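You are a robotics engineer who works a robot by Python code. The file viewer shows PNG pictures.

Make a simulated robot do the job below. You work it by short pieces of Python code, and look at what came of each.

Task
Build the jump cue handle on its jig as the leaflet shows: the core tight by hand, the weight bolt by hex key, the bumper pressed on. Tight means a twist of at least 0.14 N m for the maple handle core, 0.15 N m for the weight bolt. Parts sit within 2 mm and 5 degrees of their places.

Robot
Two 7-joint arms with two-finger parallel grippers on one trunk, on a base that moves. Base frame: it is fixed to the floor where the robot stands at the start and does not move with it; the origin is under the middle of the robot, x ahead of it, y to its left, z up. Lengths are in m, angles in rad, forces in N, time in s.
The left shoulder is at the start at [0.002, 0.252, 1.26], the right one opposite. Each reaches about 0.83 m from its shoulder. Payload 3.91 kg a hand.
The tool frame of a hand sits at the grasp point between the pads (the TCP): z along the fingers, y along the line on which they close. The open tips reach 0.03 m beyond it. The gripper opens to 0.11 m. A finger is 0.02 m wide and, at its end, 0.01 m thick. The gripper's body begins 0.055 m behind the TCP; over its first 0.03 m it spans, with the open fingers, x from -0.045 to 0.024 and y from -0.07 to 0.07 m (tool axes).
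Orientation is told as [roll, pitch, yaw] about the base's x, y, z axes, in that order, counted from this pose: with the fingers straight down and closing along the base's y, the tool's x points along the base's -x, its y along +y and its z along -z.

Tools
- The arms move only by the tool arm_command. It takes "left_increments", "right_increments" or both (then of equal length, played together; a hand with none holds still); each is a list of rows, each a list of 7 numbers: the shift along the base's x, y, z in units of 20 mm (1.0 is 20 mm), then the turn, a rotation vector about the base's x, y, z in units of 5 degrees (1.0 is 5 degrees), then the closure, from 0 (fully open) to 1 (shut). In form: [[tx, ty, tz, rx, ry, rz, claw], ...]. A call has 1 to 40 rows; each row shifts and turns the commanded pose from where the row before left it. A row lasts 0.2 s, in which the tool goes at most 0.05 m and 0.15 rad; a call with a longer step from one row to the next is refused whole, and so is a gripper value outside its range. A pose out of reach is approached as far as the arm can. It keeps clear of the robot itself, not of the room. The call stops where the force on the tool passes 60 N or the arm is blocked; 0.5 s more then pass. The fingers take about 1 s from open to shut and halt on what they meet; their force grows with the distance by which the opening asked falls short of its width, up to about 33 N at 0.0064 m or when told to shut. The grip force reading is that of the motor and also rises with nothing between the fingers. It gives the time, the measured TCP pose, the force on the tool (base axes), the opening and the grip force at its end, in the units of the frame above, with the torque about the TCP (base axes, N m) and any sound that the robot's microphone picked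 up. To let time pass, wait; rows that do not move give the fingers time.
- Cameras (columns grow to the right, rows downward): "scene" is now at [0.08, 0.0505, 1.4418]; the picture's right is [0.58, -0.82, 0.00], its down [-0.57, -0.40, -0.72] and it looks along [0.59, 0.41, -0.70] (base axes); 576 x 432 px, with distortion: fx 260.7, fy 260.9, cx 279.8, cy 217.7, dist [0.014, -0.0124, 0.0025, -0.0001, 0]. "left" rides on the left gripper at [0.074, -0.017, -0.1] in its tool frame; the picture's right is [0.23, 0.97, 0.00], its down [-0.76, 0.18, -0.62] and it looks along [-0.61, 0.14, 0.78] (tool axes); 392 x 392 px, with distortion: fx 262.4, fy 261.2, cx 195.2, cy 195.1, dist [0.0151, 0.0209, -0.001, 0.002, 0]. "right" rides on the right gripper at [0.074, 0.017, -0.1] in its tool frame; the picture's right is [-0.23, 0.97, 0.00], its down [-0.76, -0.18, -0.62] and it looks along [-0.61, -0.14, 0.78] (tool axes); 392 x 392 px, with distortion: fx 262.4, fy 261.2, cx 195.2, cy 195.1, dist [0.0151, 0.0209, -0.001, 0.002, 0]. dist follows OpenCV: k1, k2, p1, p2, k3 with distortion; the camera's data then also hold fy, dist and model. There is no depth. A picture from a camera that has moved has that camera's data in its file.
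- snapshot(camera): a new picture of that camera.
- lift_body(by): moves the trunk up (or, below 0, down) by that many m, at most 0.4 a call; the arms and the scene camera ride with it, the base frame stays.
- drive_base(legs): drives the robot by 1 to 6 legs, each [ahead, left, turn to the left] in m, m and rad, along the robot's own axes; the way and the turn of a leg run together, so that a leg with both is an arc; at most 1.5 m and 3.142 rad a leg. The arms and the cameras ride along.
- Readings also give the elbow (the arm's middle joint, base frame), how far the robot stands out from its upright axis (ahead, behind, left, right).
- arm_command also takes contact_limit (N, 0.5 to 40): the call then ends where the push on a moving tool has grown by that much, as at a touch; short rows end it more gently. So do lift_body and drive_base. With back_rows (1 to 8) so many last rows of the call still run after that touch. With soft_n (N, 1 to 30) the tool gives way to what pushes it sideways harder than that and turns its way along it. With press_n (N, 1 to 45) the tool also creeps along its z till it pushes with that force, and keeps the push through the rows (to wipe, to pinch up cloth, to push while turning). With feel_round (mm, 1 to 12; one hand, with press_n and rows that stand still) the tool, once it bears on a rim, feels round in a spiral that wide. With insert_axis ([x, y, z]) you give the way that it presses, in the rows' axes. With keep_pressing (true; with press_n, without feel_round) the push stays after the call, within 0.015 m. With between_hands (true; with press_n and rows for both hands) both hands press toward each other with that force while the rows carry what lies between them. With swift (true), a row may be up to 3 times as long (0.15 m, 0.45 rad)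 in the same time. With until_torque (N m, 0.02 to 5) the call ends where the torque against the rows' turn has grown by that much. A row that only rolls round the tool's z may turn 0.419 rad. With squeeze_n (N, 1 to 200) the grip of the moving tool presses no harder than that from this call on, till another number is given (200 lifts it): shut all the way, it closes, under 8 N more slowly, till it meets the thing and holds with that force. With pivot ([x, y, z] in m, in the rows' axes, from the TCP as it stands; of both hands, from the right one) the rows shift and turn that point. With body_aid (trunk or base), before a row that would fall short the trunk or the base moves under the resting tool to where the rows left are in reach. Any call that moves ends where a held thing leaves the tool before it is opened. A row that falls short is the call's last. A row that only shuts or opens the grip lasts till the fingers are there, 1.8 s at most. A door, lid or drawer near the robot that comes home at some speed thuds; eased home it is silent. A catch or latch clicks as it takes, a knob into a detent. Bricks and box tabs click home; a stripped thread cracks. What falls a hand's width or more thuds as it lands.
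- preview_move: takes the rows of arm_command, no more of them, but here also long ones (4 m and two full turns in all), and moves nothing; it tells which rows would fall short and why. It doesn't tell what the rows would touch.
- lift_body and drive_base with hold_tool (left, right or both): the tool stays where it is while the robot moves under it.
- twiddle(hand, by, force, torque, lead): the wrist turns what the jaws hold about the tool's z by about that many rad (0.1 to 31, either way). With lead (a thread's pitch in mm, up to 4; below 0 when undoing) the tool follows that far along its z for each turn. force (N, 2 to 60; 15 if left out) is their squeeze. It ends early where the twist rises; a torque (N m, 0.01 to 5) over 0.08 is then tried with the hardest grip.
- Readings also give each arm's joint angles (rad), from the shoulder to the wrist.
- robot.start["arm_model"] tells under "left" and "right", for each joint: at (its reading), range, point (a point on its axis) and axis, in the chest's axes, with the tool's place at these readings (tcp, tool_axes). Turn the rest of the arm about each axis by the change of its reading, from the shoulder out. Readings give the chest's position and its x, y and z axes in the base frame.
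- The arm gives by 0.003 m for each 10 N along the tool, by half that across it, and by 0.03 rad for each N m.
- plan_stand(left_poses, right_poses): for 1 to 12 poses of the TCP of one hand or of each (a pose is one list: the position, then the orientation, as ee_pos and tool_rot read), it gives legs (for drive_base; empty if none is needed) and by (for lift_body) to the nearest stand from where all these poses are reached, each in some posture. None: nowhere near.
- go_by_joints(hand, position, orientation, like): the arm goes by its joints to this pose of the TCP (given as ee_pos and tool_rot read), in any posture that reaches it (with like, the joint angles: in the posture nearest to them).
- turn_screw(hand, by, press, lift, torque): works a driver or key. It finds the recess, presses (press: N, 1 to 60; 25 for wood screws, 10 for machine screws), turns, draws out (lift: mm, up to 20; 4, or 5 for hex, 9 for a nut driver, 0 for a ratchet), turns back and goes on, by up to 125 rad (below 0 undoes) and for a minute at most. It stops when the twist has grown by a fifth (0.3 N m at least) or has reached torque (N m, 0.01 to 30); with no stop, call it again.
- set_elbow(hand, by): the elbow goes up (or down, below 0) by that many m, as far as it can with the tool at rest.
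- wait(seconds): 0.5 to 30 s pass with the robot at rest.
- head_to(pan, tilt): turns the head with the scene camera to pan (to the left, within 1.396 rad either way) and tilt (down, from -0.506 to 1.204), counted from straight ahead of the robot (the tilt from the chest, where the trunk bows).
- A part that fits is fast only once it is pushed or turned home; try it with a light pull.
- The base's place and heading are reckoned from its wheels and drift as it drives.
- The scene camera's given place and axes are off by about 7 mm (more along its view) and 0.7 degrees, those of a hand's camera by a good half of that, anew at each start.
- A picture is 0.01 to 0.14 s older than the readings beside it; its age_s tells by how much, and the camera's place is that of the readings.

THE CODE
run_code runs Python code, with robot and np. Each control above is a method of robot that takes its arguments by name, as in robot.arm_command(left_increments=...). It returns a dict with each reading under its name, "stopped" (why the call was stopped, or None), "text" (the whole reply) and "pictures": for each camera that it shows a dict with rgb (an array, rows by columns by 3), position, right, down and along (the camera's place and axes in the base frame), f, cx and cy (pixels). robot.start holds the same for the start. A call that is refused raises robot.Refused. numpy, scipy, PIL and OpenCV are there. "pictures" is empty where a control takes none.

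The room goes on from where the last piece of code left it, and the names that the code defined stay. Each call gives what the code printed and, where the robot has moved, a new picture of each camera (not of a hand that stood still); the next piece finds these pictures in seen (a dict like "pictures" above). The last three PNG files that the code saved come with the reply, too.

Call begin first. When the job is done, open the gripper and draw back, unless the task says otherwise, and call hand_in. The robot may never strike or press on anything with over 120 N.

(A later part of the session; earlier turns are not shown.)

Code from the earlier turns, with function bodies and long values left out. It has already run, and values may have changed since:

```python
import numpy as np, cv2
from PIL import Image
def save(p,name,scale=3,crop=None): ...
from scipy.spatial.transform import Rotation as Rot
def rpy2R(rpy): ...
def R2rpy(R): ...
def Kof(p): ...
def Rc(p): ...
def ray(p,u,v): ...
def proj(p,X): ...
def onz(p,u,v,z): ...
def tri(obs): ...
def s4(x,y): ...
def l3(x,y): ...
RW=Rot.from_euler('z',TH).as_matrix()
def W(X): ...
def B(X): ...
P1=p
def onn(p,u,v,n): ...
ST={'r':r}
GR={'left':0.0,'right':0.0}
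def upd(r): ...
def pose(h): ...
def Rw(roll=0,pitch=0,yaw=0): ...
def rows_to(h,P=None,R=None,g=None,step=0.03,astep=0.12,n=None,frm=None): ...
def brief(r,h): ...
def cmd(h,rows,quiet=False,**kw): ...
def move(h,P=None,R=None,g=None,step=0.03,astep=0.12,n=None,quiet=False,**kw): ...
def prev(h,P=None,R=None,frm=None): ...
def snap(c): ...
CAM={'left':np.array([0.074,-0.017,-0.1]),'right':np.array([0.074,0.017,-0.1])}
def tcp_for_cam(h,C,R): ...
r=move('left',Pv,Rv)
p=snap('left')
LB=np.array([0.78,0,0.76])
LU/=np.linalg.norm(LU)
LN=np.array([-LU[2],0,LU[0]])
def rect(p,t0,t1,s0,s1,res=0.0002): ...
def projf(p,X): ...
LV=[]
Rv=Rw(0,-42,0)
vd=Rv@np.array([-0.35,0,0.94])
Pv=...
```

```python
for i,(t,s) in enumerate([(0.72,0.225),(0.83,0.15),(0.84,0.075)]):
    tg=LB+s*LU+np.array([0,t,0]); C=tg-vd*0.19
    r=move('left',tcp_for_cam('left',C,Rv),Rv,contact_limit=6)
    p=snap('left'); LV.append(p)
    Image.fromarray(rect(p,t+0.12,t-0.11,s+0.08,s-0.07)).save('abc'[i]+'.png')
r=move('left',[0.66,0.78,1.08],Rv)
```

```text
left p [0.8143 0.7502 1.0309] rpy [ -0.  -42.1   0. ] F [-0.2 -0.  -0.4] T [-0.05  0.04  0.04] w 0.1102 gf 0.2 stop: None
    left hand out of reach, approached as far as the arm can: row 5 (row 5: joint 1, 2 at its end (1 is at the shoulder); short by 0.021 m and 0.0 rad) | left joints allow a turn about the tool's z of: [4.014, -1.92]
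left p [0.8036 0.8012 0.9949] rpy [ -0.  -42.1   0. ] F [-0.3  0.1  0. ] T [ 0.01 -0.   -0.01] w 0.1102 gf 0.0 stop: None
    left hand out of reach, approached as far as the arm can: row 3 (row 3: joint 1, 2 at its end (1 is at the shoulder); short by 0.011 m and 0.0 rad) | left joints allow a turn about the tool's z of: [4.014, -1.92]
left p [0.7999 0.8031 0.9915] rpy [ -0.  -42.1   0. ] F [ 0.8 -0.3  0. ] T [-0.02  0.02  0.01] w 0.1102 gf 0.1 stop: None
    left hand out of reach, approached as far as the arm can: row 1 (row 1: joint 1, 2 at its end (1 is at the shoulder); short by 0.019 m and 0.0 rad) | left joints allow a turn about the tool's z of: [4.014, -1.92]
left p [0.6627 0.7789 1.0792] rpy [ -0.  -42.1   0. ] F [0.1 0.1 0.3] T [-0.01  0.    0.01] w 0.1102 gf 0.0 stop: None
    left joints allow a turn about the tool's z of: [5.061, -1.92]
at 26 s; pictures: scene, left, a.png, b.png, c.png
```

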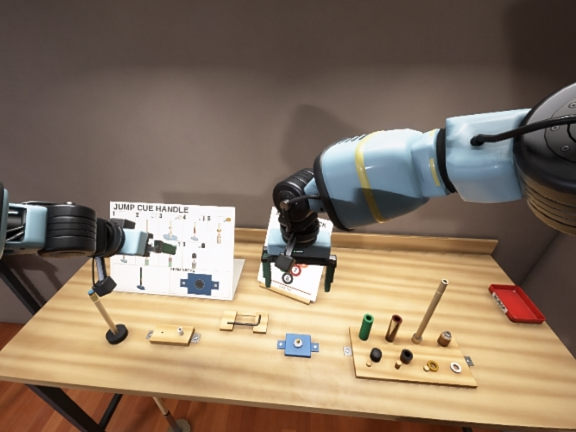

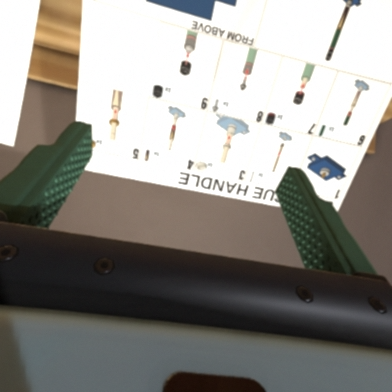

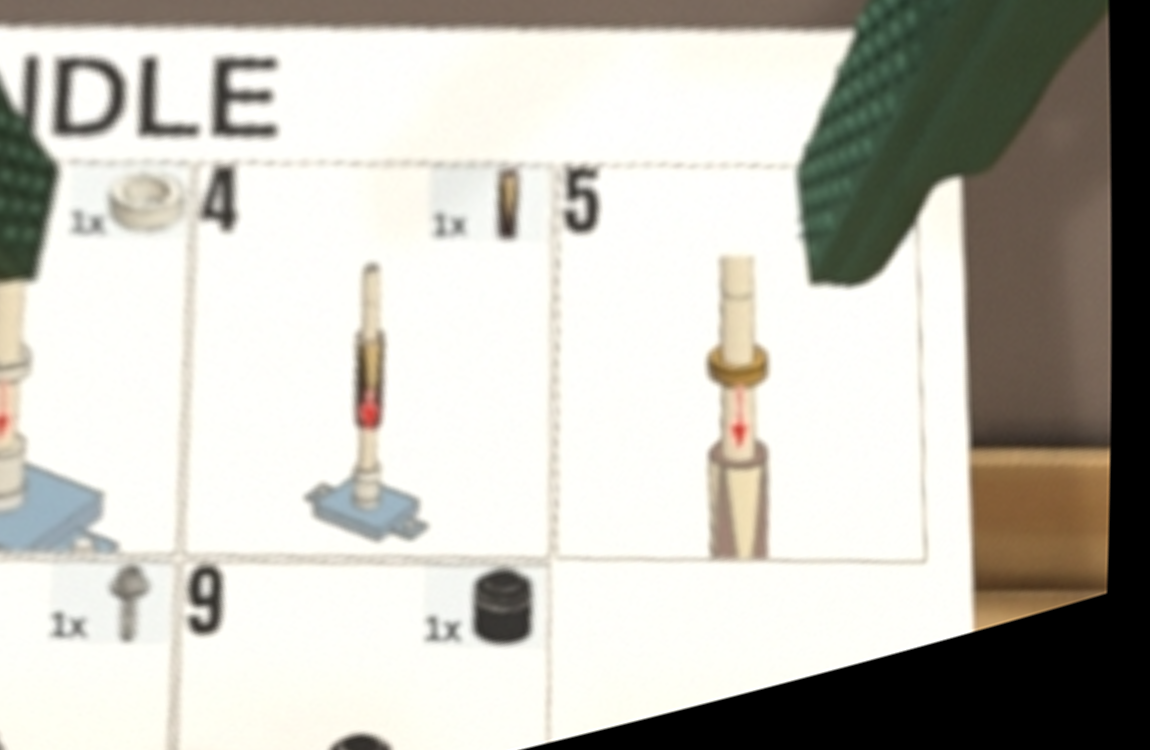

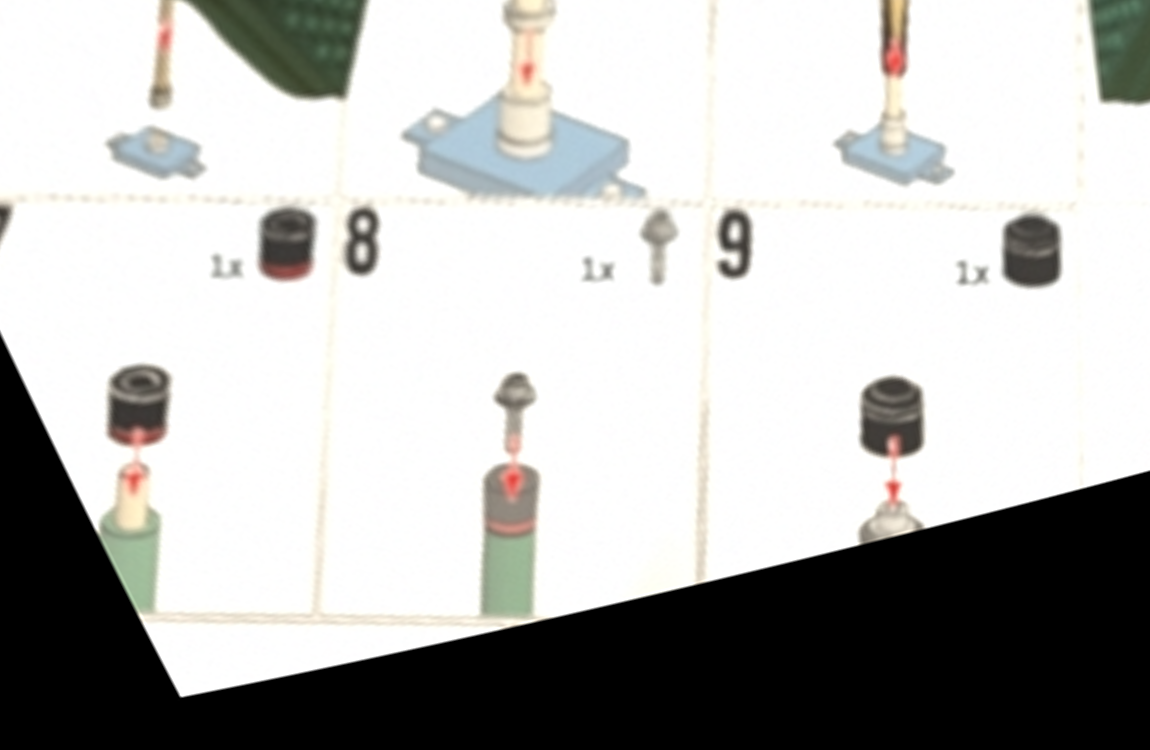

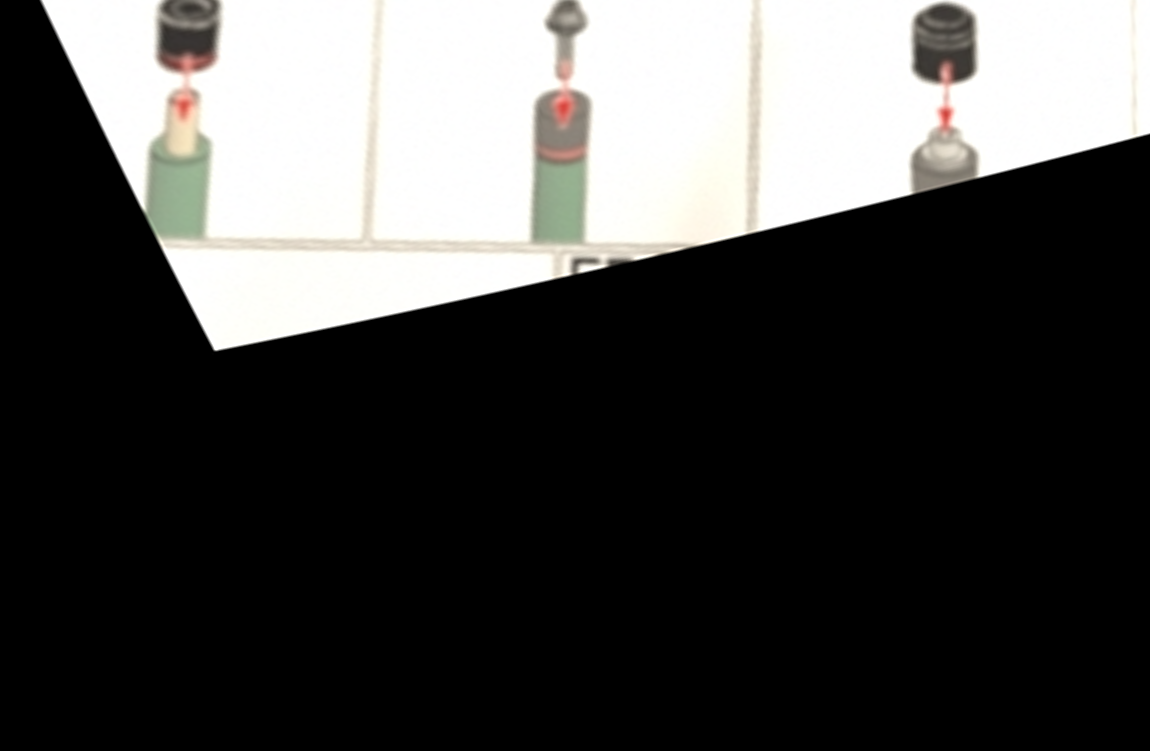

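```python
Image.fromarray(rect(seen['left'],1.06,0.62,0.31,0.0,res=0.0004)).save('c.png')
r=move('left',[0.56,0.76,1.0],Rw(0,0,0))
p=snap('left'); save(p['rgb'][::-1,::-1].copy(),'a.png',3)
r=move('right',[0.56,0.20,1.075],Rw(0,0,0))
r=move('right',[0.53,0.19,0.93],Rw(0,-25,0))
p=snap('right'); save(p['rgb'][::-1,::-1].copy(),'b.png',3)
```

```text
left p [0.5566 0.7609 1.001 ] rpy [-0.3  0.2 -0. ] F [-0.3  0.1 -1.3] T [-0.02  0.01  0.  ] w 0.1102 gf 0.1 stop: None
    left joints allow a turn about the tool's z of: [3.665, -2.443]
right p [0.5574 0.1994 1.0733] rpy [-0.1 -0.1 -0.1] F [-0.1  0.6  0.1] T [0.02 0.   0.01] w 0.1099 gf 0.0 stop: None
    right joints allow a turn about the tool's z of: [5.236, -0.873]
right p [0.5312 0.1894 0.9313] rpy [  0.3 -24.8  -0.1] F [-0.1  0.  -0.5] T [0.   0.04 0.04] w 0.1099 gf 0.0 stop: None
    right joints allow a turn about the tool's z of: [5.585, -1.745]
at 33 s; pictures: scene, right, left, c.png, a.png, b.png
```

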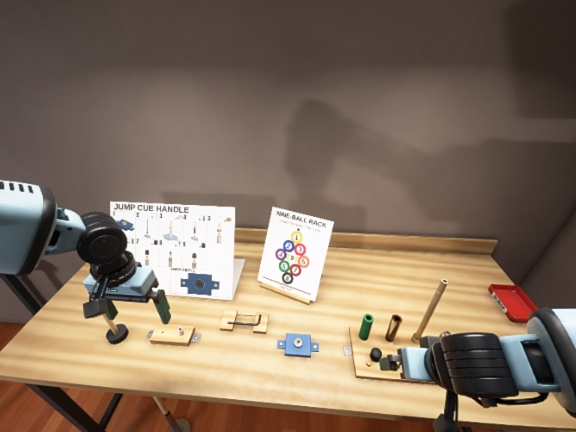

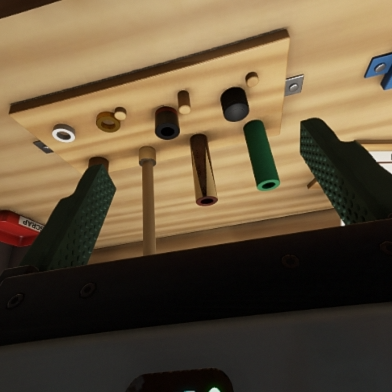

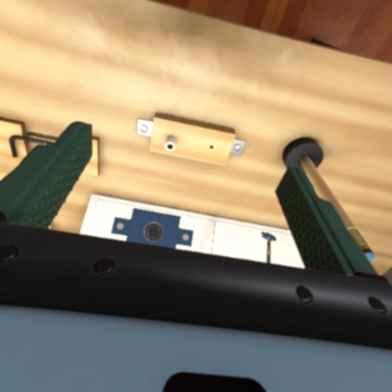

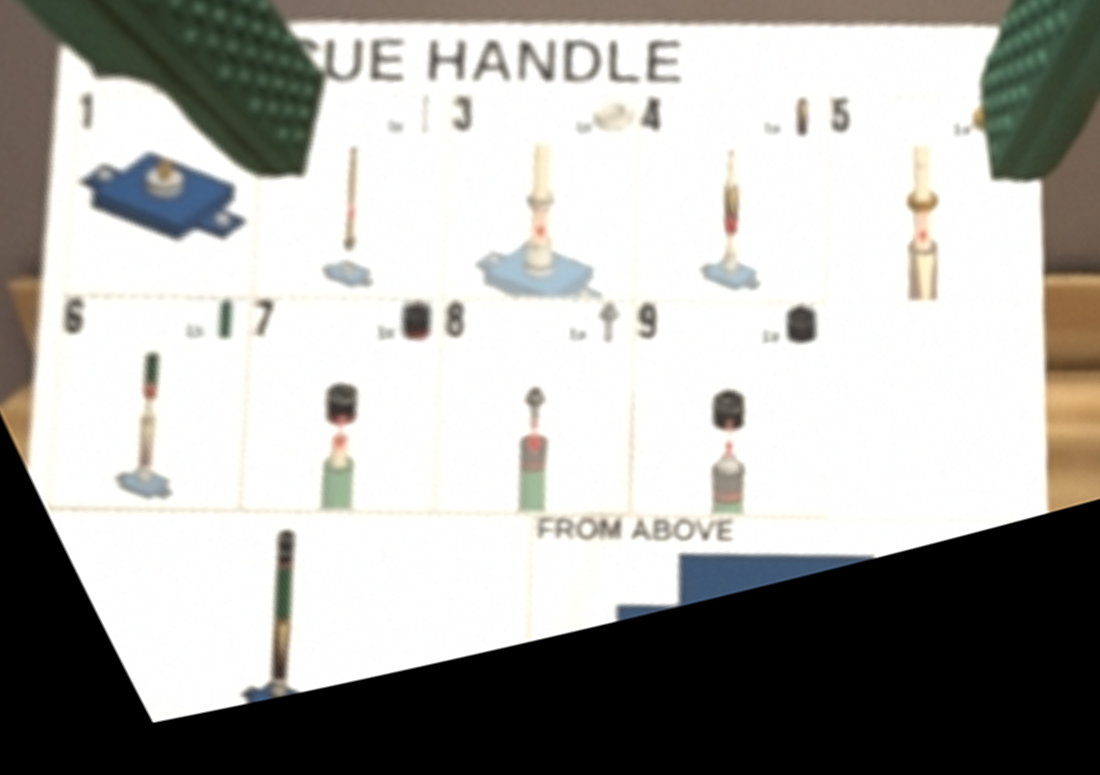

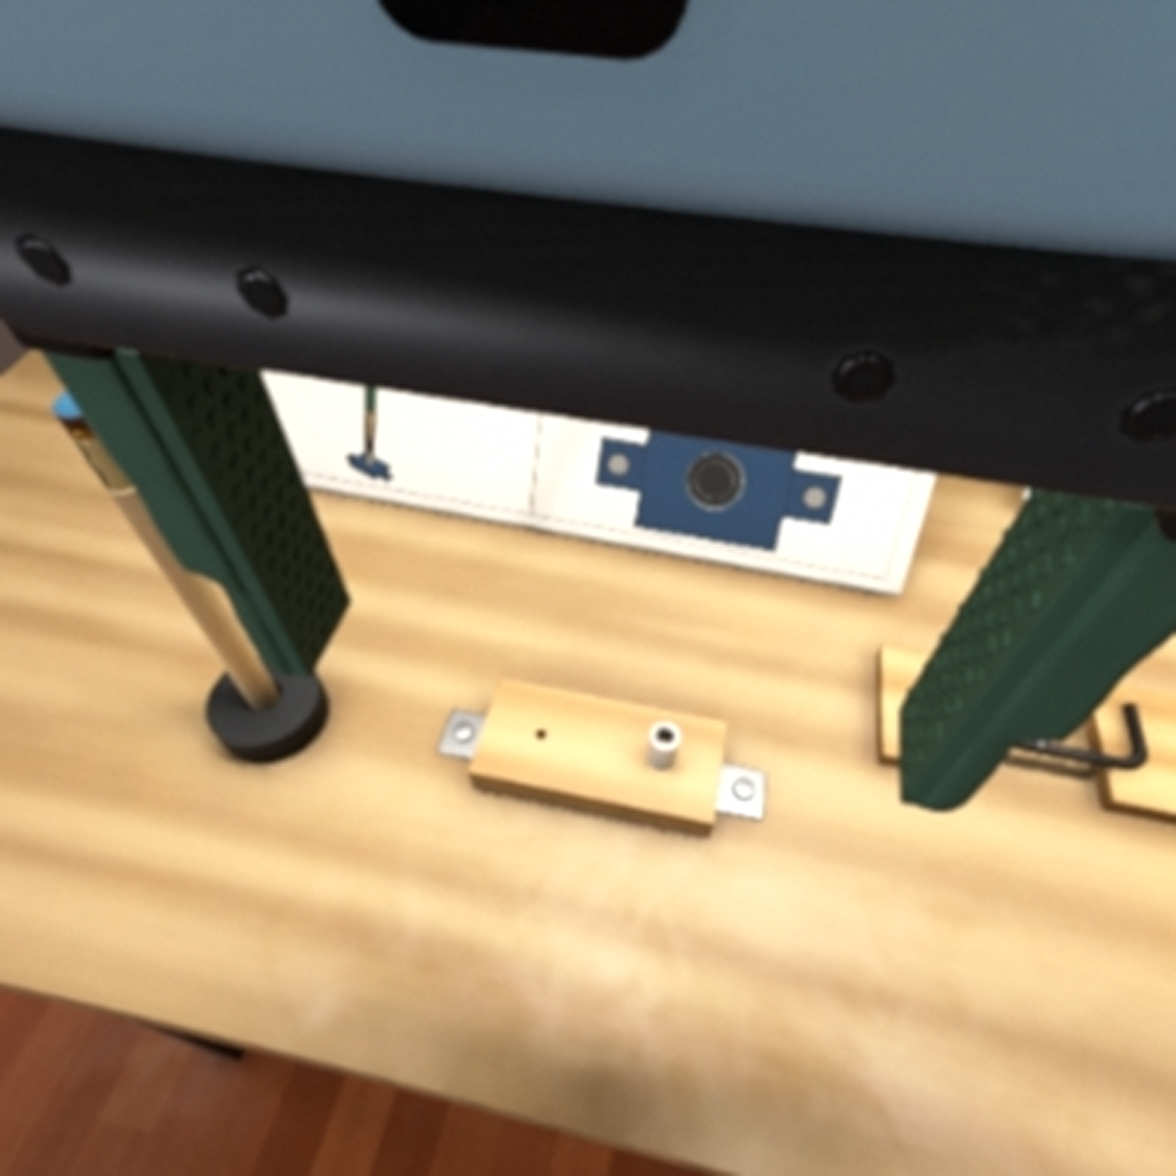

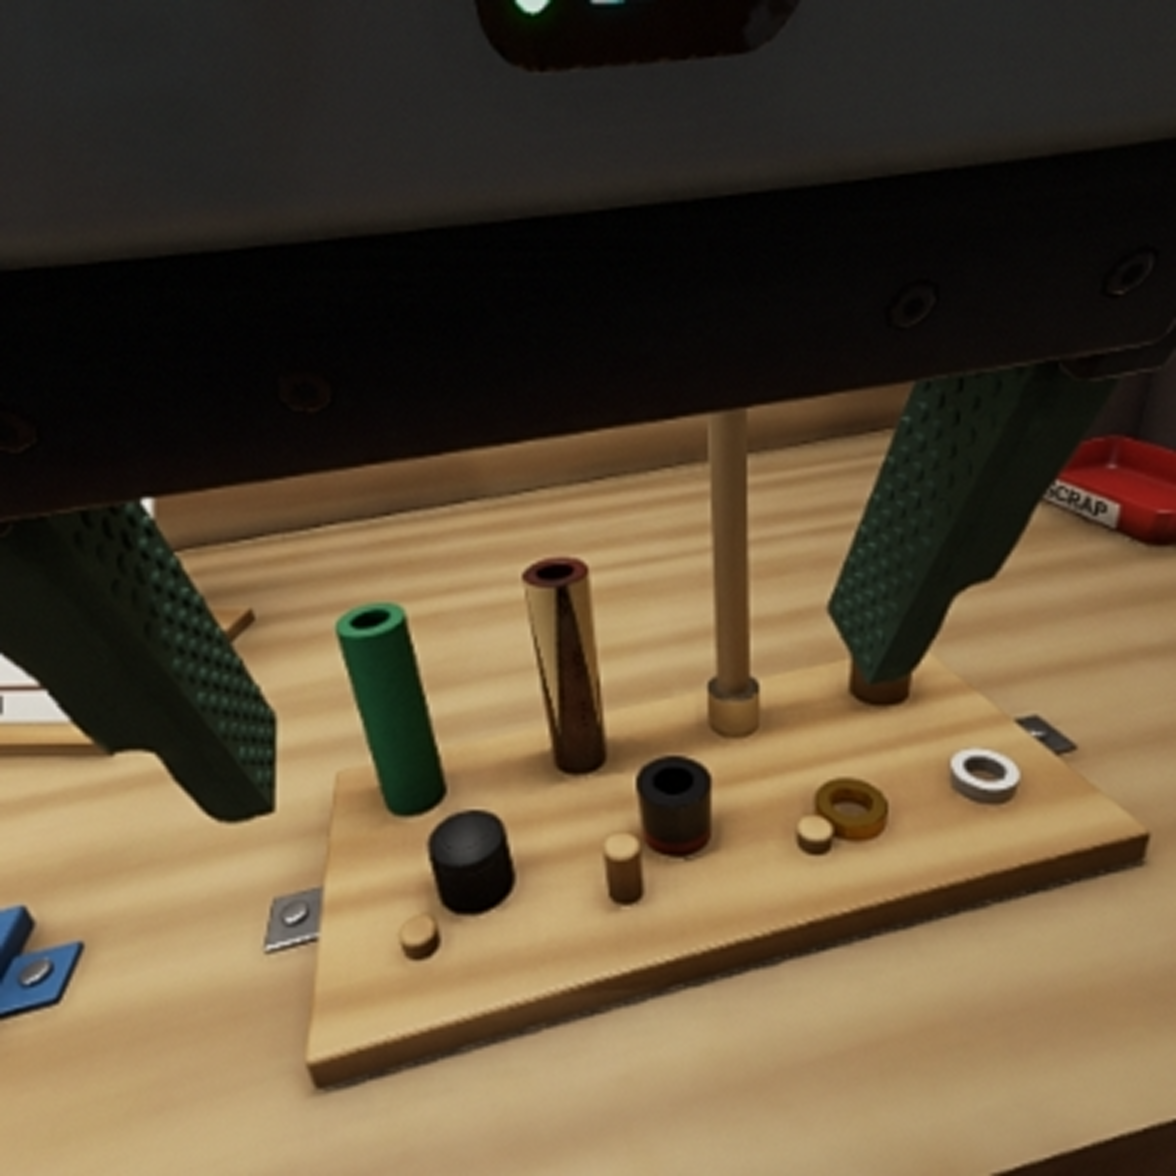

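```python
r=move('right',[0.48,0.19,1.02],Rw(0,-10,0))
r=move('left',[0.50,0.72,1.08],Rw(0,0,0))
r=upd(robot.drive_base(legs=[[0.05,0,0]])); print(r['stopped'],r['robot x, y, heading'],r['stands out'])
r=upd(robot.lift_body(by=-0.05)); print(r['text'])
r=upd(robot.head_to(pan=-0.1,tilt=0.75))
```

```text
right p [0.4808 0.1888 1.0196] rpy [-0.5 -9.9  0.2] F [-0.   0.4  0.1] T [-0.01  0.    0.01] w 0.1099 gf 0.1 stop: None
    right joints allow a turn about the tool's z of: [4.712, -1.396]
left p [0.4998 0.7204 1.0795] rpy [-0.1  0.  -0.1] F [ 0.5 -1.3  0.3] T [ 0.02 -0.02 -0.03] w 0.1102 gf 0.0 stop: None
    left joints allow a turn about the tool's z of: [3.84, -2.269]
None [0.0365, 0.4574, 0.358] [0.408, 0.28, 0.573, 0.578]
t: 38.0
left_ee_pos: [0.2648, 0.8671, 1.0309]
left_tool_rot: [-0.004, -0.005, 0.356]
left_force: [0.4, -0.4, -0.1]
left_ft_torque: [-0.01, 0.03, 0.0]
left_width: 0.1102
left_finger_force: 0.0
left_joint angles: [-0.243, 2.243, 0.396, 2.293, 1.852, -1.011, 0.965]
left_elbow: [0.0317, 0.9982, 1.3757]
right_ee_pos: [0.4308, 0.3627, 0.9718]
right_tool_rot: [-0.004, -0.171, 0.361]
right_force: [-0.3, 0.3, -0.6]
right_ft_torque: [0.01, 0.01, 0.02]
right_width: 0.1099
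right_finger_force: 0.1
right_joint angles: [1.557, 1.047, -1.41, 2.47, -1.948, 1.592, -1.749]
right_elbow: [0.4288, 0.0454, 1.1509]
trunk travel left (down, up): [-0.464, 0.05]
robot x, y, heading: [0.0366, 0.4575, 0.358]
stands out: [0.408, 0.28, 0.585, 0.592]
chest position: [0.0568, 0.4666, 1.2138]
chest axes: [[0.89, 0.3299, -0.3148], [-0.3475, 0.9377, 0.0], [0.2952, 0.1094, 0.9492]]
head pan, tilt: [0.099, 0.6]
at 39 s; pictures: scene, right, left
```

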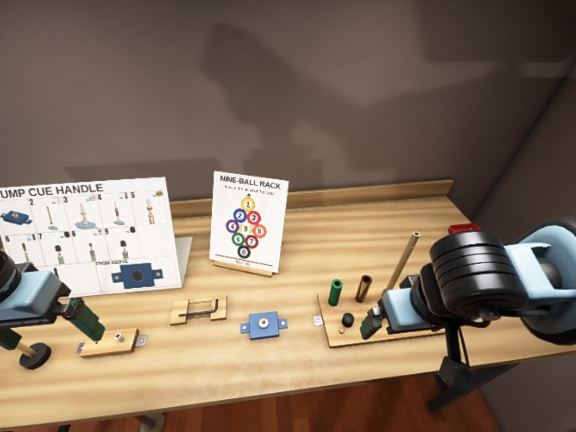

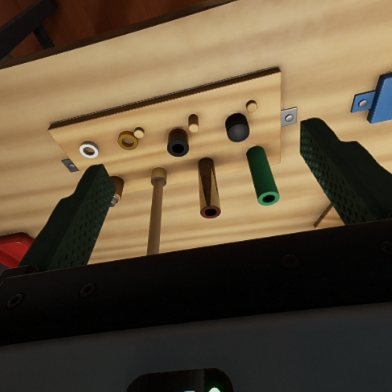

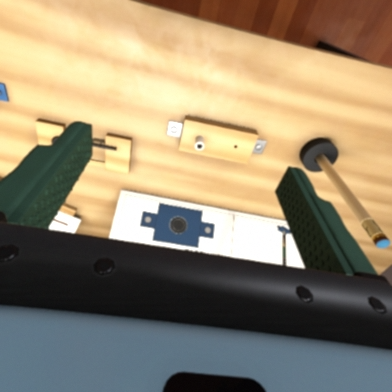

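```python
def shot(h):
    s=robot.snapshot(camera=h); p=s['pictures'][h]; upd(s); p['tcp'],p['Rt']=pose(h); p['h']=h
    return p
def look_pose(h,tg,R,d,vd=(-0.4,0,0.92)):
    v=np.array(vd,float); v/=np.linalg.norm(v)
    return tcp_for_cam(h,np.array(tg)-d*(R@v),R)
def montage(ps,name,cols=3,scale=1.3,flip=False):
    ims=[(p['rgb'] if isinstance(p,dict) else p) for p in ps]
    if flip: ims=[i[::-1,::-1] for i in ims]
    while len(ims)%cols: ims.append(np.zeros_like(ims[0]))
    m=np.vstack([np.hstack(ims[i:i+cols]) for i in range(0,len(ims),cols)])
    save(m,name,scale)
JIG=np.array([0.645,0.418,0.775])
r=move('right',[0.56,0.36,0.99],Rw(0,0,0))
CR=[]
for (ro,pi,ya,d) in [(0,0,0,0.26),(0,10,0,0.2),(0,-25,0,0.2),(0,-20,45,0.21),(0,5,50,0.21),(0,0,100,0.24),(15,0,20,0.22),(-15,0,-20,0.22),(0,0,-50,0.24)]:
    R=Rw(ro,pi,ya); P=look_pose('right',JIG,R,d); print(P)
    r=move('right',P,R,quiet=True); 
    if 'short' in r['text']: brief(r,'right')
    CR.append(shot('right'))
montage(CR,'a.png')
```

```text
right p [0.561  0.3588 0.9884] rpy [-0.2 -0.3  0.2] F [-0.2  0.5 -0.3] T [-0.03  0.   -0.01] w 0.1099 gf 0.0 stop: None
    right joints allow a turn about the tool's z of: [4.538, -1.396]
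[0.6153 0.401  0.9134]
[0.6538 0.401  0.8581]
[0.6045 0.401  0.8482]
[0.6282 0.3771 0.8587]
[0.657  0.4058 0.8681]
[0.6655 0.3996 0.8951]
right p [0.6594 0.4027 0.8775] rpy [ 0.7  3.4 68.1] F [-0.1  0.4 -0.1] T [-0.01  0.01  0.02] w 0.1099 gf 0.0 stop: None
    right hand out of reach, approached as far as the arm can: row 4 (row 4: joint 7 at its end (1 is at the shoulder); short by 0.004 m and 0.105 rad) | right joints allow a turn about the tool's z of: [5.934, 0.0]
[0.6467 0.3731 0.8689]
[0.6355 0.432  0.8777]
[0.618  0.4237 0.8951]
at 55 s; pictures: scene, right, a.png
```

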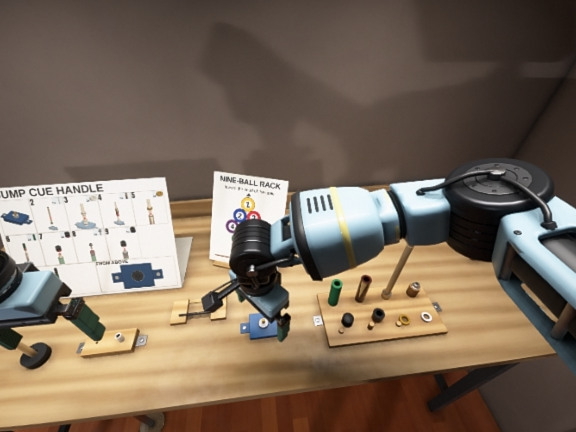

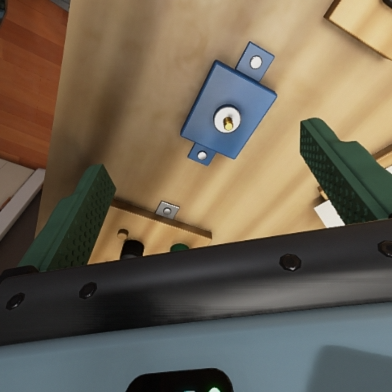

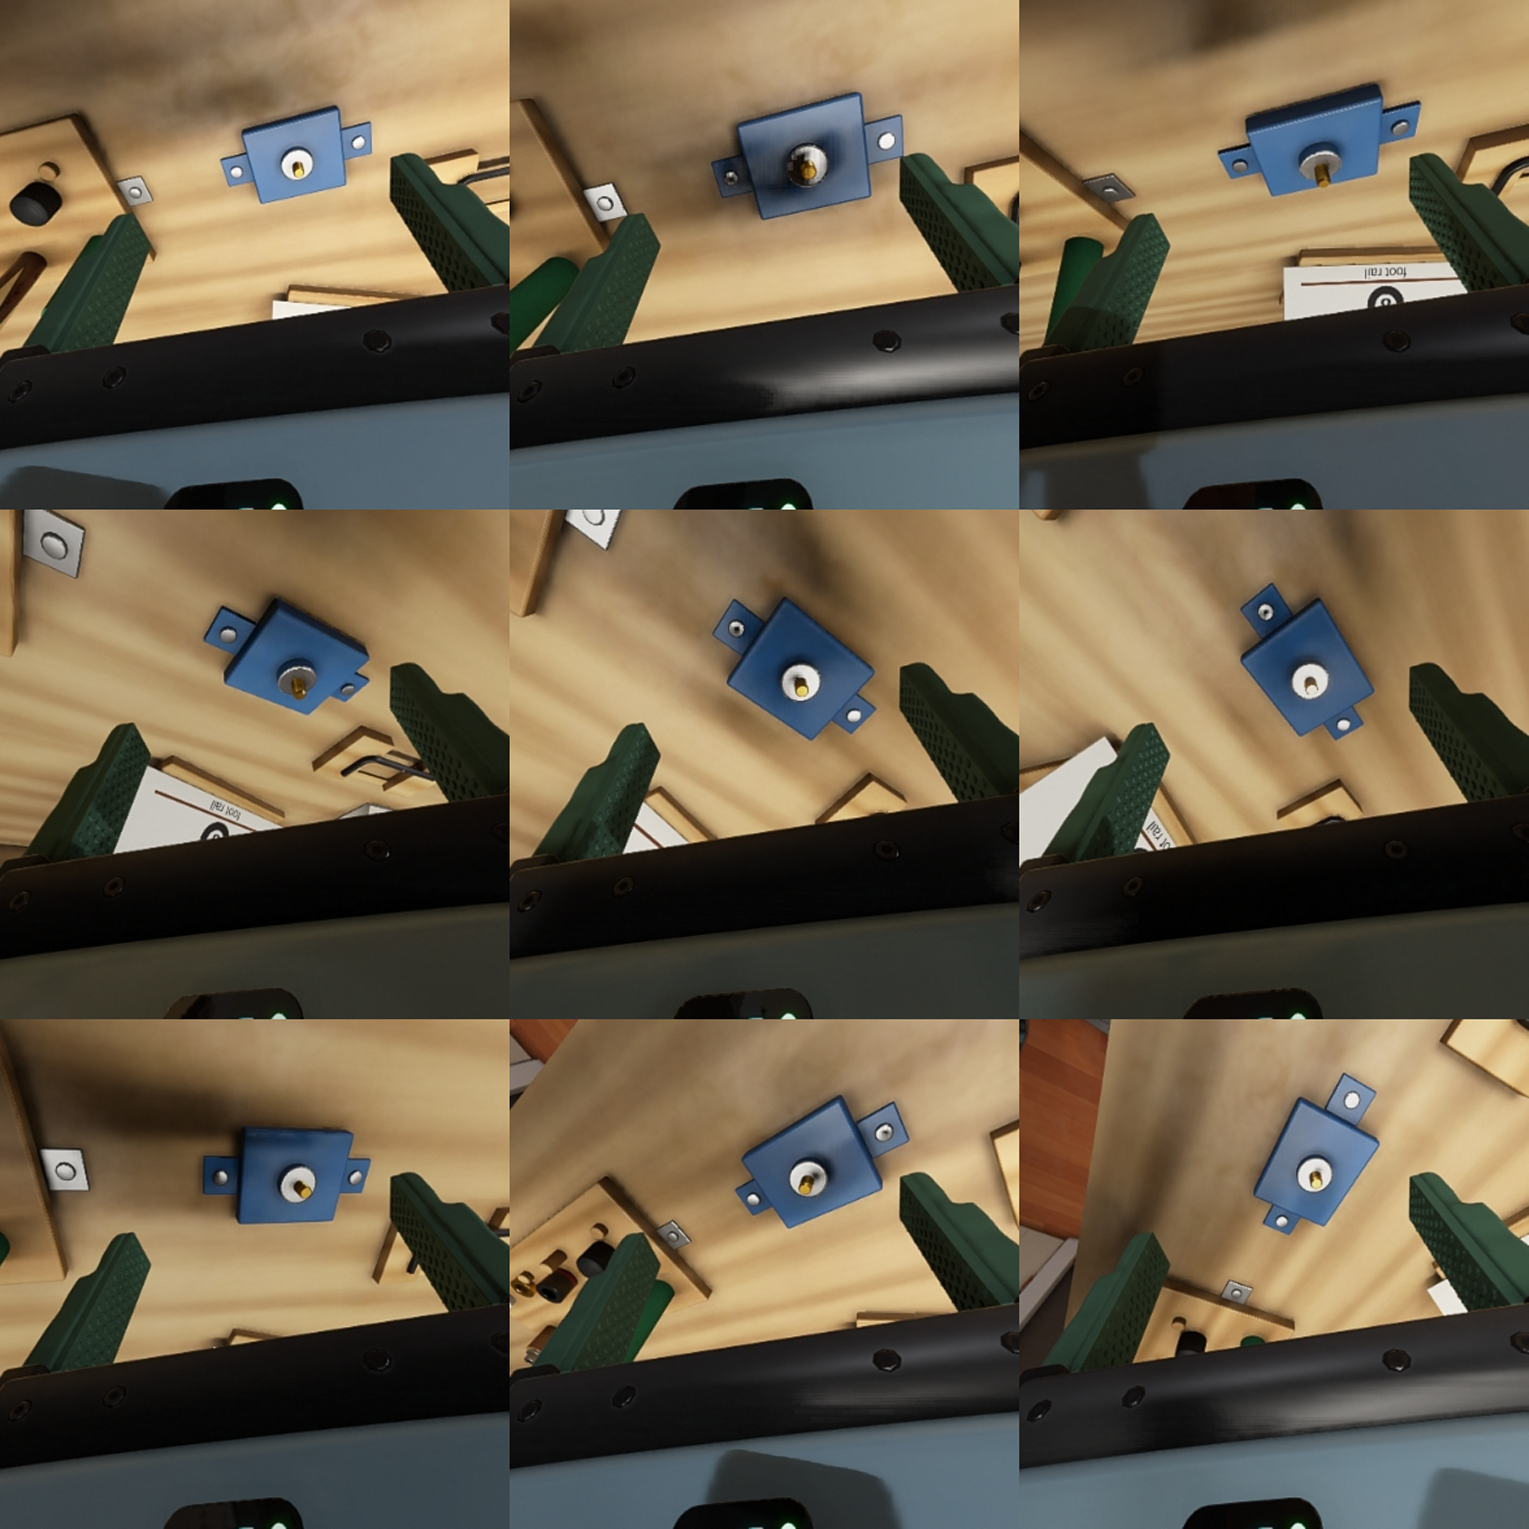

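```python
from scipy.optimize import least_squares
CAL={'left':np.zeros(6),'right':np.zeros(6),'scene':np.zeros(6)}
def camW(p,cal=None):
    c=CAL[p.get('h','scene')] if cal is None else cal
    R=RW.T@Rc(p); U,_,Vt=np.linalg.svd(R); R=U@Vt
    return W(p['position'])+R@c[:3], R@Rot.from_rotvec(c[3:]).as_matrix()
def pj(p,X,cal=None):
    o,R=camW(p,cal); c=(np.atleast_2d(X)-o)@R; x=c[:,0]/c[:,2];y=c[:,1]/c[:,2]
    k1,k2,p1,p2,k3=p['dist']; r2=x*x+y*y; f=1+k1*r2+k2*r2*r2
    xd=x*f+2*p1*x*y+p2*(r2+2*x*x); yd=y*f+p1*(r2+2*y*y)+2*p2*x*y
    return np.stack([p['f']*xd+p['cx'],p['fy']*yd+p['cy']],1)
def rayW(p,u,v):
    n=cv2.undistortPoints(np.array([[[u,v]]],float),Kof(p),np.array(p['dist']))[0,0]
    o,R=camW(p); d=R@np.array([n[0],n[1],1]); return o,d/np.linalg.norm(d)
def onzW(p,u,v,z):
    o,d=rayW(p,u,v); return o+d*(z-o[2])/d[2]
def triW(obs):
    A=np.zeros((3,3));b=np.zeros(3);rs=[]
    for p,u,v in obs:
        o,d=rayW(p,u,v);M=np.eye(3)-np.outer(d,d);A+=M;b+=M@o;rs.append((o,M))
    X=np.linalg.solve(A,b)
    return X,[round(float(np.linalg.norm(M@(X-o)))*1000,2) for o,M in rs]
def top(p,c,half=0.02,res=0.0002,cross=True,half2=None):
    # plan view at height c[2]; up = +n, left = +t
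    a=np.arange(half,-half-1e-9,-res); h2=half if half2 is None else half2; b=np.arange(h2,-h2-1e-9,-res)
    T,N=np.meshgrid(b,a); X=np.stack([c[0]+N,c[1]+T,np.full_like(N,c[2])],-1)
    uv=pj(p,X.reshape(-1,3)).reshape(*T.shape,2).astype(np.float32)
    im=cv2.remap(p['rgb'],uv[...,0],uv[...,1],cv2.INTER_CUBIC)
    if cross:
        m=len(a)//2; k=len(b)//2; im[m,::4]=(255,0,0); im[::4,k]=(255,0,0)
    return im
picks={0:dict(A=(236,172),B=(358,143),C=(135,192),D=(298,172)),1:dict(A=(731,177),B=(886,141),C=(604,203),D=(808,172)),2:dict(A=(1240,166),B=(1400,128),C=(1109,189),D=(1324,183)),
3:dict(A=(228,635),B=(347,689),C=(54,546),D=(299,694)),4:dict(A=(736,628),B=(854,715),D=(802,690)),5:dict(A=(1265,611),B=(1343,725),D=(1311,688)),
6:dict(A=(220,1177),B=(355,1178),C=(66,1171),D=(305,1192)),7:dict(A=(753,1199),B=(884,1132),C=(673,1235),D=(805,1186)),8:dict(A=(1282,1221),B=(1352,1100),C=(1236,1293),D=(1316,1183))}
OBS=[]
for i,d in picks.items():
    for k,(x,y) in d.items(): OBS.append((CR[i],k,(x+.5)/1.3-.5-392*(i%3),(y+.5)/1.3-.5-392*(i//3)))
def BA(OBS,hs=('right',),sig=0.4):
    names=sorted({o[1] for o in OBS})
    X0=[triW([(p,u,v) for p,k,u,v in OBS if k==n])[0] for n in names]
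    nh=len(hs)
    def res(x):
        out=[]
        for p,k,u,v in OBS:
            j=6*nh+3*names.index(k); c=x[6*hs.index(p['h']):][:6] if p['h'] in hs else None
            out+=list((pj(p,x[j:j+3],c)[0]-(u,v))/sig)
        for i in range(nh): out+=list(x[6*i:6*i+3]/0.003)+list(x[6*i+3:6*i+6]/0.006)
        return np.array(out)
    s=least_squares(res,np.concatenate([np.zeros(6*nh)]+X0),x_scale=0.001,loss='soft_l1')
    sd=np.sqrt(np.diag(np.linalg.inv(s.jac.T@s.jac)))
    for i,h in enumerate(hs): CAL[h]=s.x[6*i:6*i+6]; print(h,CAL[h],'sd',sd[6*i:6*i+6])
    print('rms px',np.sqrt(np.mean(s.fun[:2*len(OBS)]**2))*sig)
    PT={n:s.x[6*nh+3*i:][:3] for i,n in enumerate(names)}
    for i,n in enumerate(names): print(n,PT[n],sd[6*nh+3*i:][:3])
    return PT
PT=BA(OBS)
montage([top(p,PT[k],0.016) for k in 'ABCD' for p in CR],'a.png',cols=9,scale=1)
```

```text
right [-0.0045 -0.0013 -0.0031 -0.0077  0.0103  0.0041] sd [0.0011 0.0012 0.0033 0.0037 0.0055 0.0066]
rms px 0.7943522971358212
A [0.6498 0.3768 0.765 ] [0.0004 0.0007 0.0008]
B [0.648  0.471  0.7659] [0.0004 0.0008 0.0008]
C [0.6492 0.2901 0.7621] [0.0009 0.002  0.0008]
D [0.6488 0.4238 0.79  ] [0.0003 0.0003 0.0008]
at 55 s; pictures: a.png
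```

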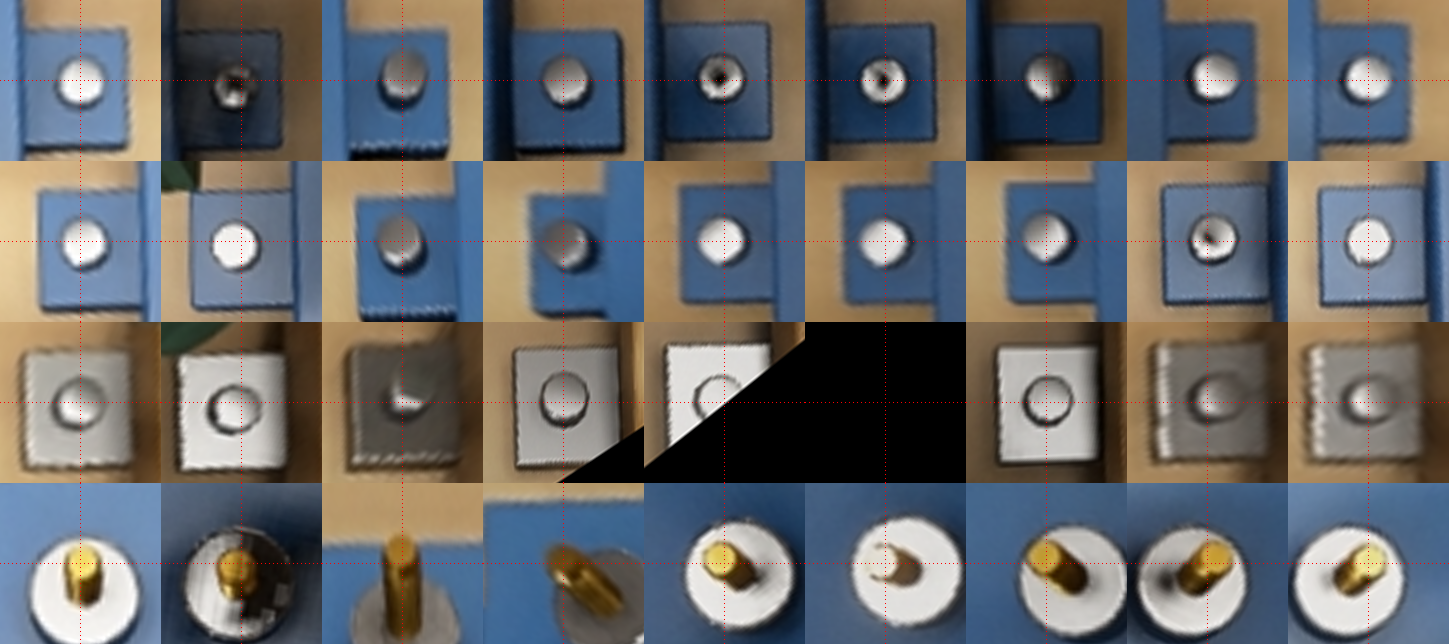

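```python
for p in CR:
    o,R=camW(p,np.zeros(6)); print(p['Rt'].T@(o-p['tcp']), np.degrees(Rot.from_matrix(p['Rt'].T@R).as_rotvec()).round(2), p['age_s'])
r=move('right',CR[1]['tcp'],CR[1]['Rt'])
T=[]
for i in range(4):
    q=shot('right'); T.append(q); print(q['tcp'],np.degrees(R2rpy(q['Rt'])),ST['r']['t'],ST['r']['right_joint angles'])
    upd(robot.wait(seconds=0.7))
montage([top(p,PT[k],0.016) for k in 'BC' for p in [CR[1]]+T],'a.png',cols=5,scale=1.5)
```

```text
[ 0.0739  0.0172 -0.0994] [-27.22 -34.61  98.77] 0.041
[ 0.0743  0.0187 -0.1004] [-27.37 -34.57  98.8 ] 0.029
[ 0.073   0.0175 -0.1012] [-27.22 -34.56  98.78] 0.051
[ 0.0753  0.0171 -0.0995] [-27.3  -34.49  98.71] 0.056
[ 0.0733  0.018  -0.0999] [-27.35 -34.63  98.68] 0.026
[ 0.0724  0.0169 -0.0996] [-27.42 -34.44  98.69] 0.046
[ 0.0725  0.016  -0.1017] [-27.4  -34.64  98.78] 0.036
[ 0.0707  0.0176 -0.0993] [-27.39 -34.59  98.87] 0.025
[ 0.0726  0.0179 -0.0989] [-27.31 -34.56  98.73] 0.029
right p [0.6543 0.4013 0.8593] rpy [ 0.2 10.3  0.1] F [ 0.2  0.5 -0.3] T [-0.03  0.   -0.02] w 0.1099 gf 0.1 stop: None
    right joints allow a turn about the tool's z of: [5.236, -1.047]
[0.6543 0.4013 0.8593] [ 0.2292 10.2559  0.0573] 57.1 [1.73, 0.168, -1.85, 1.358, -1.491, 1.302, -1.969]
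[0.6541 0.4013 0.8593] [ 0.1719 10.1986 -0.0573] 57.8 [1.73, 0.169, -1.85, 1.36, -1.492, 1.3, -1.963]
[0.6542 0.4013 0.8593] [ 0.1719 10.1986 -0.0573] 58.5 [1.73, 0.169, -1.85, 1.36, -1.492, 1.3, -1.963]
[0.6542 0.4013 0.8593] [ 0.1719 10.1986 -0.0573] 59.2 [1.73, 0.169, -1.85, 1.36, -1.492, 1.3, -1.963]
at 60 s; pictures: scene, right, a.png
```

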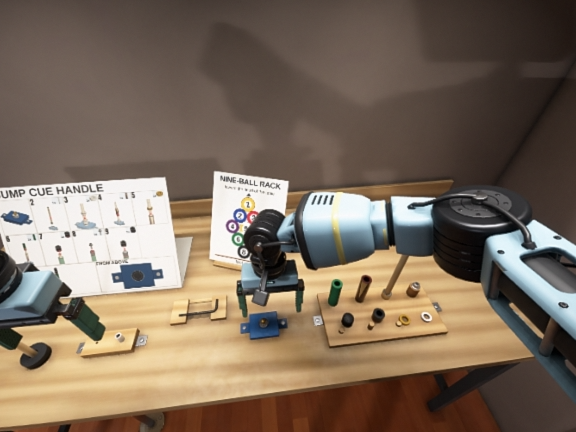

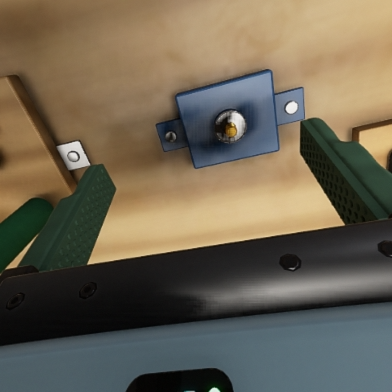

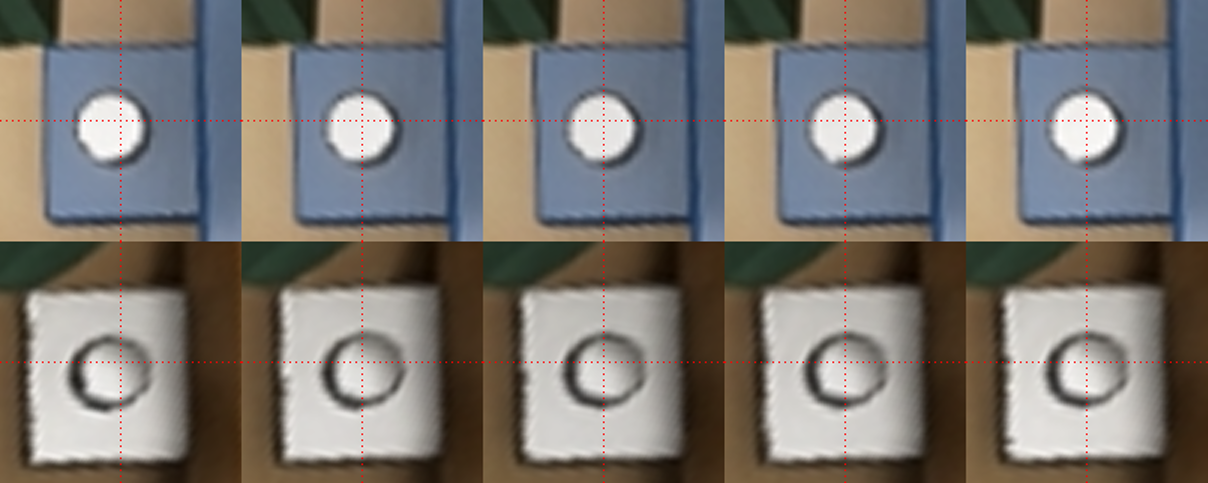

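```python
print(robot.snapshot(camera='right').keys())
for p in T:
    o,R=camW(p,np.zeros(6)); print(p['Rt'].T@(o-p['tcp']), np.degrees(Rot.from_matrix(p['Rt'].T@R).as_rotvec()).round(2), p['age_s'])
RCT={}
for h in ('left','right'):
    q=robot.start['pictures'][h]; R=rpy2R(robot.start[h+'_tool_rot']).T@Rc(q); U,_,Vt=np.linalg.svd(R); RCT[h]=U@Vt
camW_given=camW
def camW_tcp(p,cal=None):
    h=p.get('h','scene')
    if h=='scene': return camW_given(p,cal)
    c=CAL[h] if cal is None else cal
    R=p['Rt']@RCT[h]
    return p['tcp']+p['Rt']@CAM[h]+R@c[:3], R@Rot.from_rotvec(c[3:]).as_matrix()
camW=camW_tcp
PT=BA(OBS)
montage([top(p,PT[k],0.016) for k in 'ABCD' for p in CR],'a.png',cols=9,scale=1)
```

```text
dict_keys(['stopped', 'text', 'taken', 'pictures'])
[ 0.0745  0.0176 -0.0991] [-27.45 -34.52  98.71] 0.035
[ 0.0746  0.0177 -0.0991] [-27.49 -34.52  98.76] 0.037
[ 0.0746  0.0177 -0.0991] [-27.49 -34.54  98.78] 0.039
[ 0.0745  0.0178 -0.0991] [-27.49 -34.53  98.78] 0.041
right [-0.0007  0.0018  0.0002  0.0025  0.0008  0.0014] sd [0.0008 0.0011 0.0023 0.0043 0.0037 0.0056]
rms px 0.9578485467182359
A [0.6494 0.3785 0.7677] [0.0004 0.0005 0.0009]
B [0.6478 0.4705 0.7678] [0.0004 0.0006 0.0007]
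C [0.6482 0.2939 0.7661] [0.0008 0.0014 0.0011]
D [0.6486 0.4242 0.793 ] [0.0002 0.0003 0.0006]
at 60 s; pictures: a.png
```

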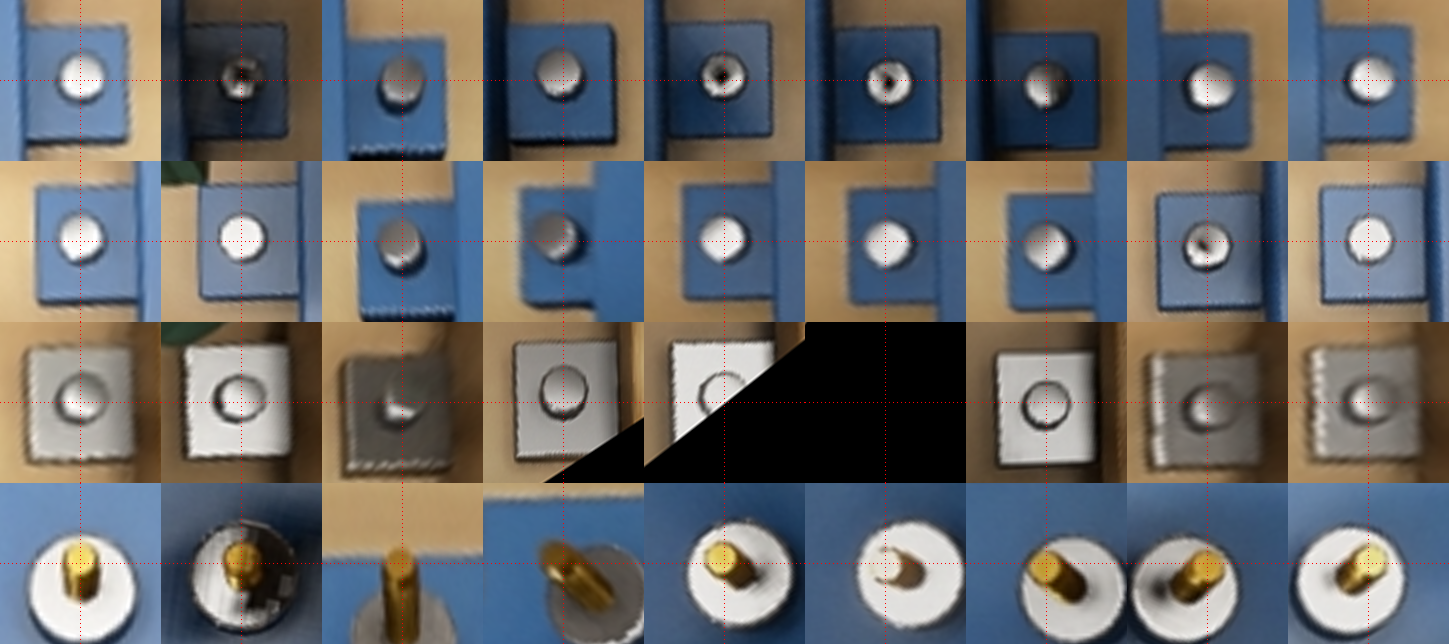

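```python
def gray(im): return cv2.cvtColor(im,cv2.COLOR_RGB2GRAY).astype(np.float32)
ref=None;T=[]
for i in range(8):
    s=1 if i%2 else -1
    ax=np.array([[0,0,1],[1,0,0],[0,1,0],[0,0,1]][i//2])*0.5
    cmd('right',[list(ax*s)+[0,0,0,0],list(-ax*s)+[0,0,0,0],[0]*7,[0]*7],quiet=True)
    q=shot('right');T.append(q)
    g=gray(q['rgb'])[50:180,140:300]
    if ref is None: ref=g
    M=np.eye(2,3,dtype=np.float32); _,M=cv2.findTransformECC(ref,g,M,cv2.MOTION_TRANSLATION)
    o,R=camW_given(q,np.zeros(6))
    print(q['tcp'],np.degrees(R2rpy(q['Rt'])).round(2),'cam',o,np.degrees(R2rpy(R@RCT['right'].T)).round(2),'img mm',(M[:,2]*0.76).round(2))
```

```text
[0.6537 0.4012 0.8593] [ 0.17 10.2  -0.06] cam [0.5987 0.4193 0.9686] [ 0.29  9.99 -0.15] img mm [ 0. -0.]
[0.6552 0.4014 0.8595] [ 0.17 10.2  -0.06] cam [0.5987 0.4188 0.9689] [ 0.3   9.96 -0.16] img mm [ 0.31 -0.4 ]
[0.654  0.4024 0.8589] [ 0.17 10.2  -0.06] cam [0.5988 0.4196 0.9688] [ 0.31  9.98 -0.15] img mm [-0.32 -0.12]
[0.6543 0.4026 0.8586] [ 0.17 10.2  -0.06] cam [0.5999 0.4175 0.9692] [ 0.29 10.11 -0.15] img mm [-0.4  -0.46]
[0.6519 0.4024 0.8585] [ 0.17 10.2  -0.06] cam [0.5986 0.4191 0.969 ] [ 0.26 10.05 -0.17] img mm [-0.33  0.72]
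[0.6535 0.403  0.8593] [ 0.17 10.2  -0.06] cam [0.599  0.4209 0.9703] [ 0.29 10.09 -0.28] img mm [-1.2  0. ]
[0.6527 0.4027 0.8578] [ 0.17 10.2  -0.06] cam [0.5982 0.4195 0.9689] [ 0.25 10.02 -0.07] img mm [-0.19  0.21]
[0.6532 0.4019 0.8578] [ 0.17 10.14 -0.29] cam [0.6007 0.4191 0.9698] [ 0.26 10.07 -0.11] img mm [-0.   -0.55]
at 67 s; pictures: scene
```

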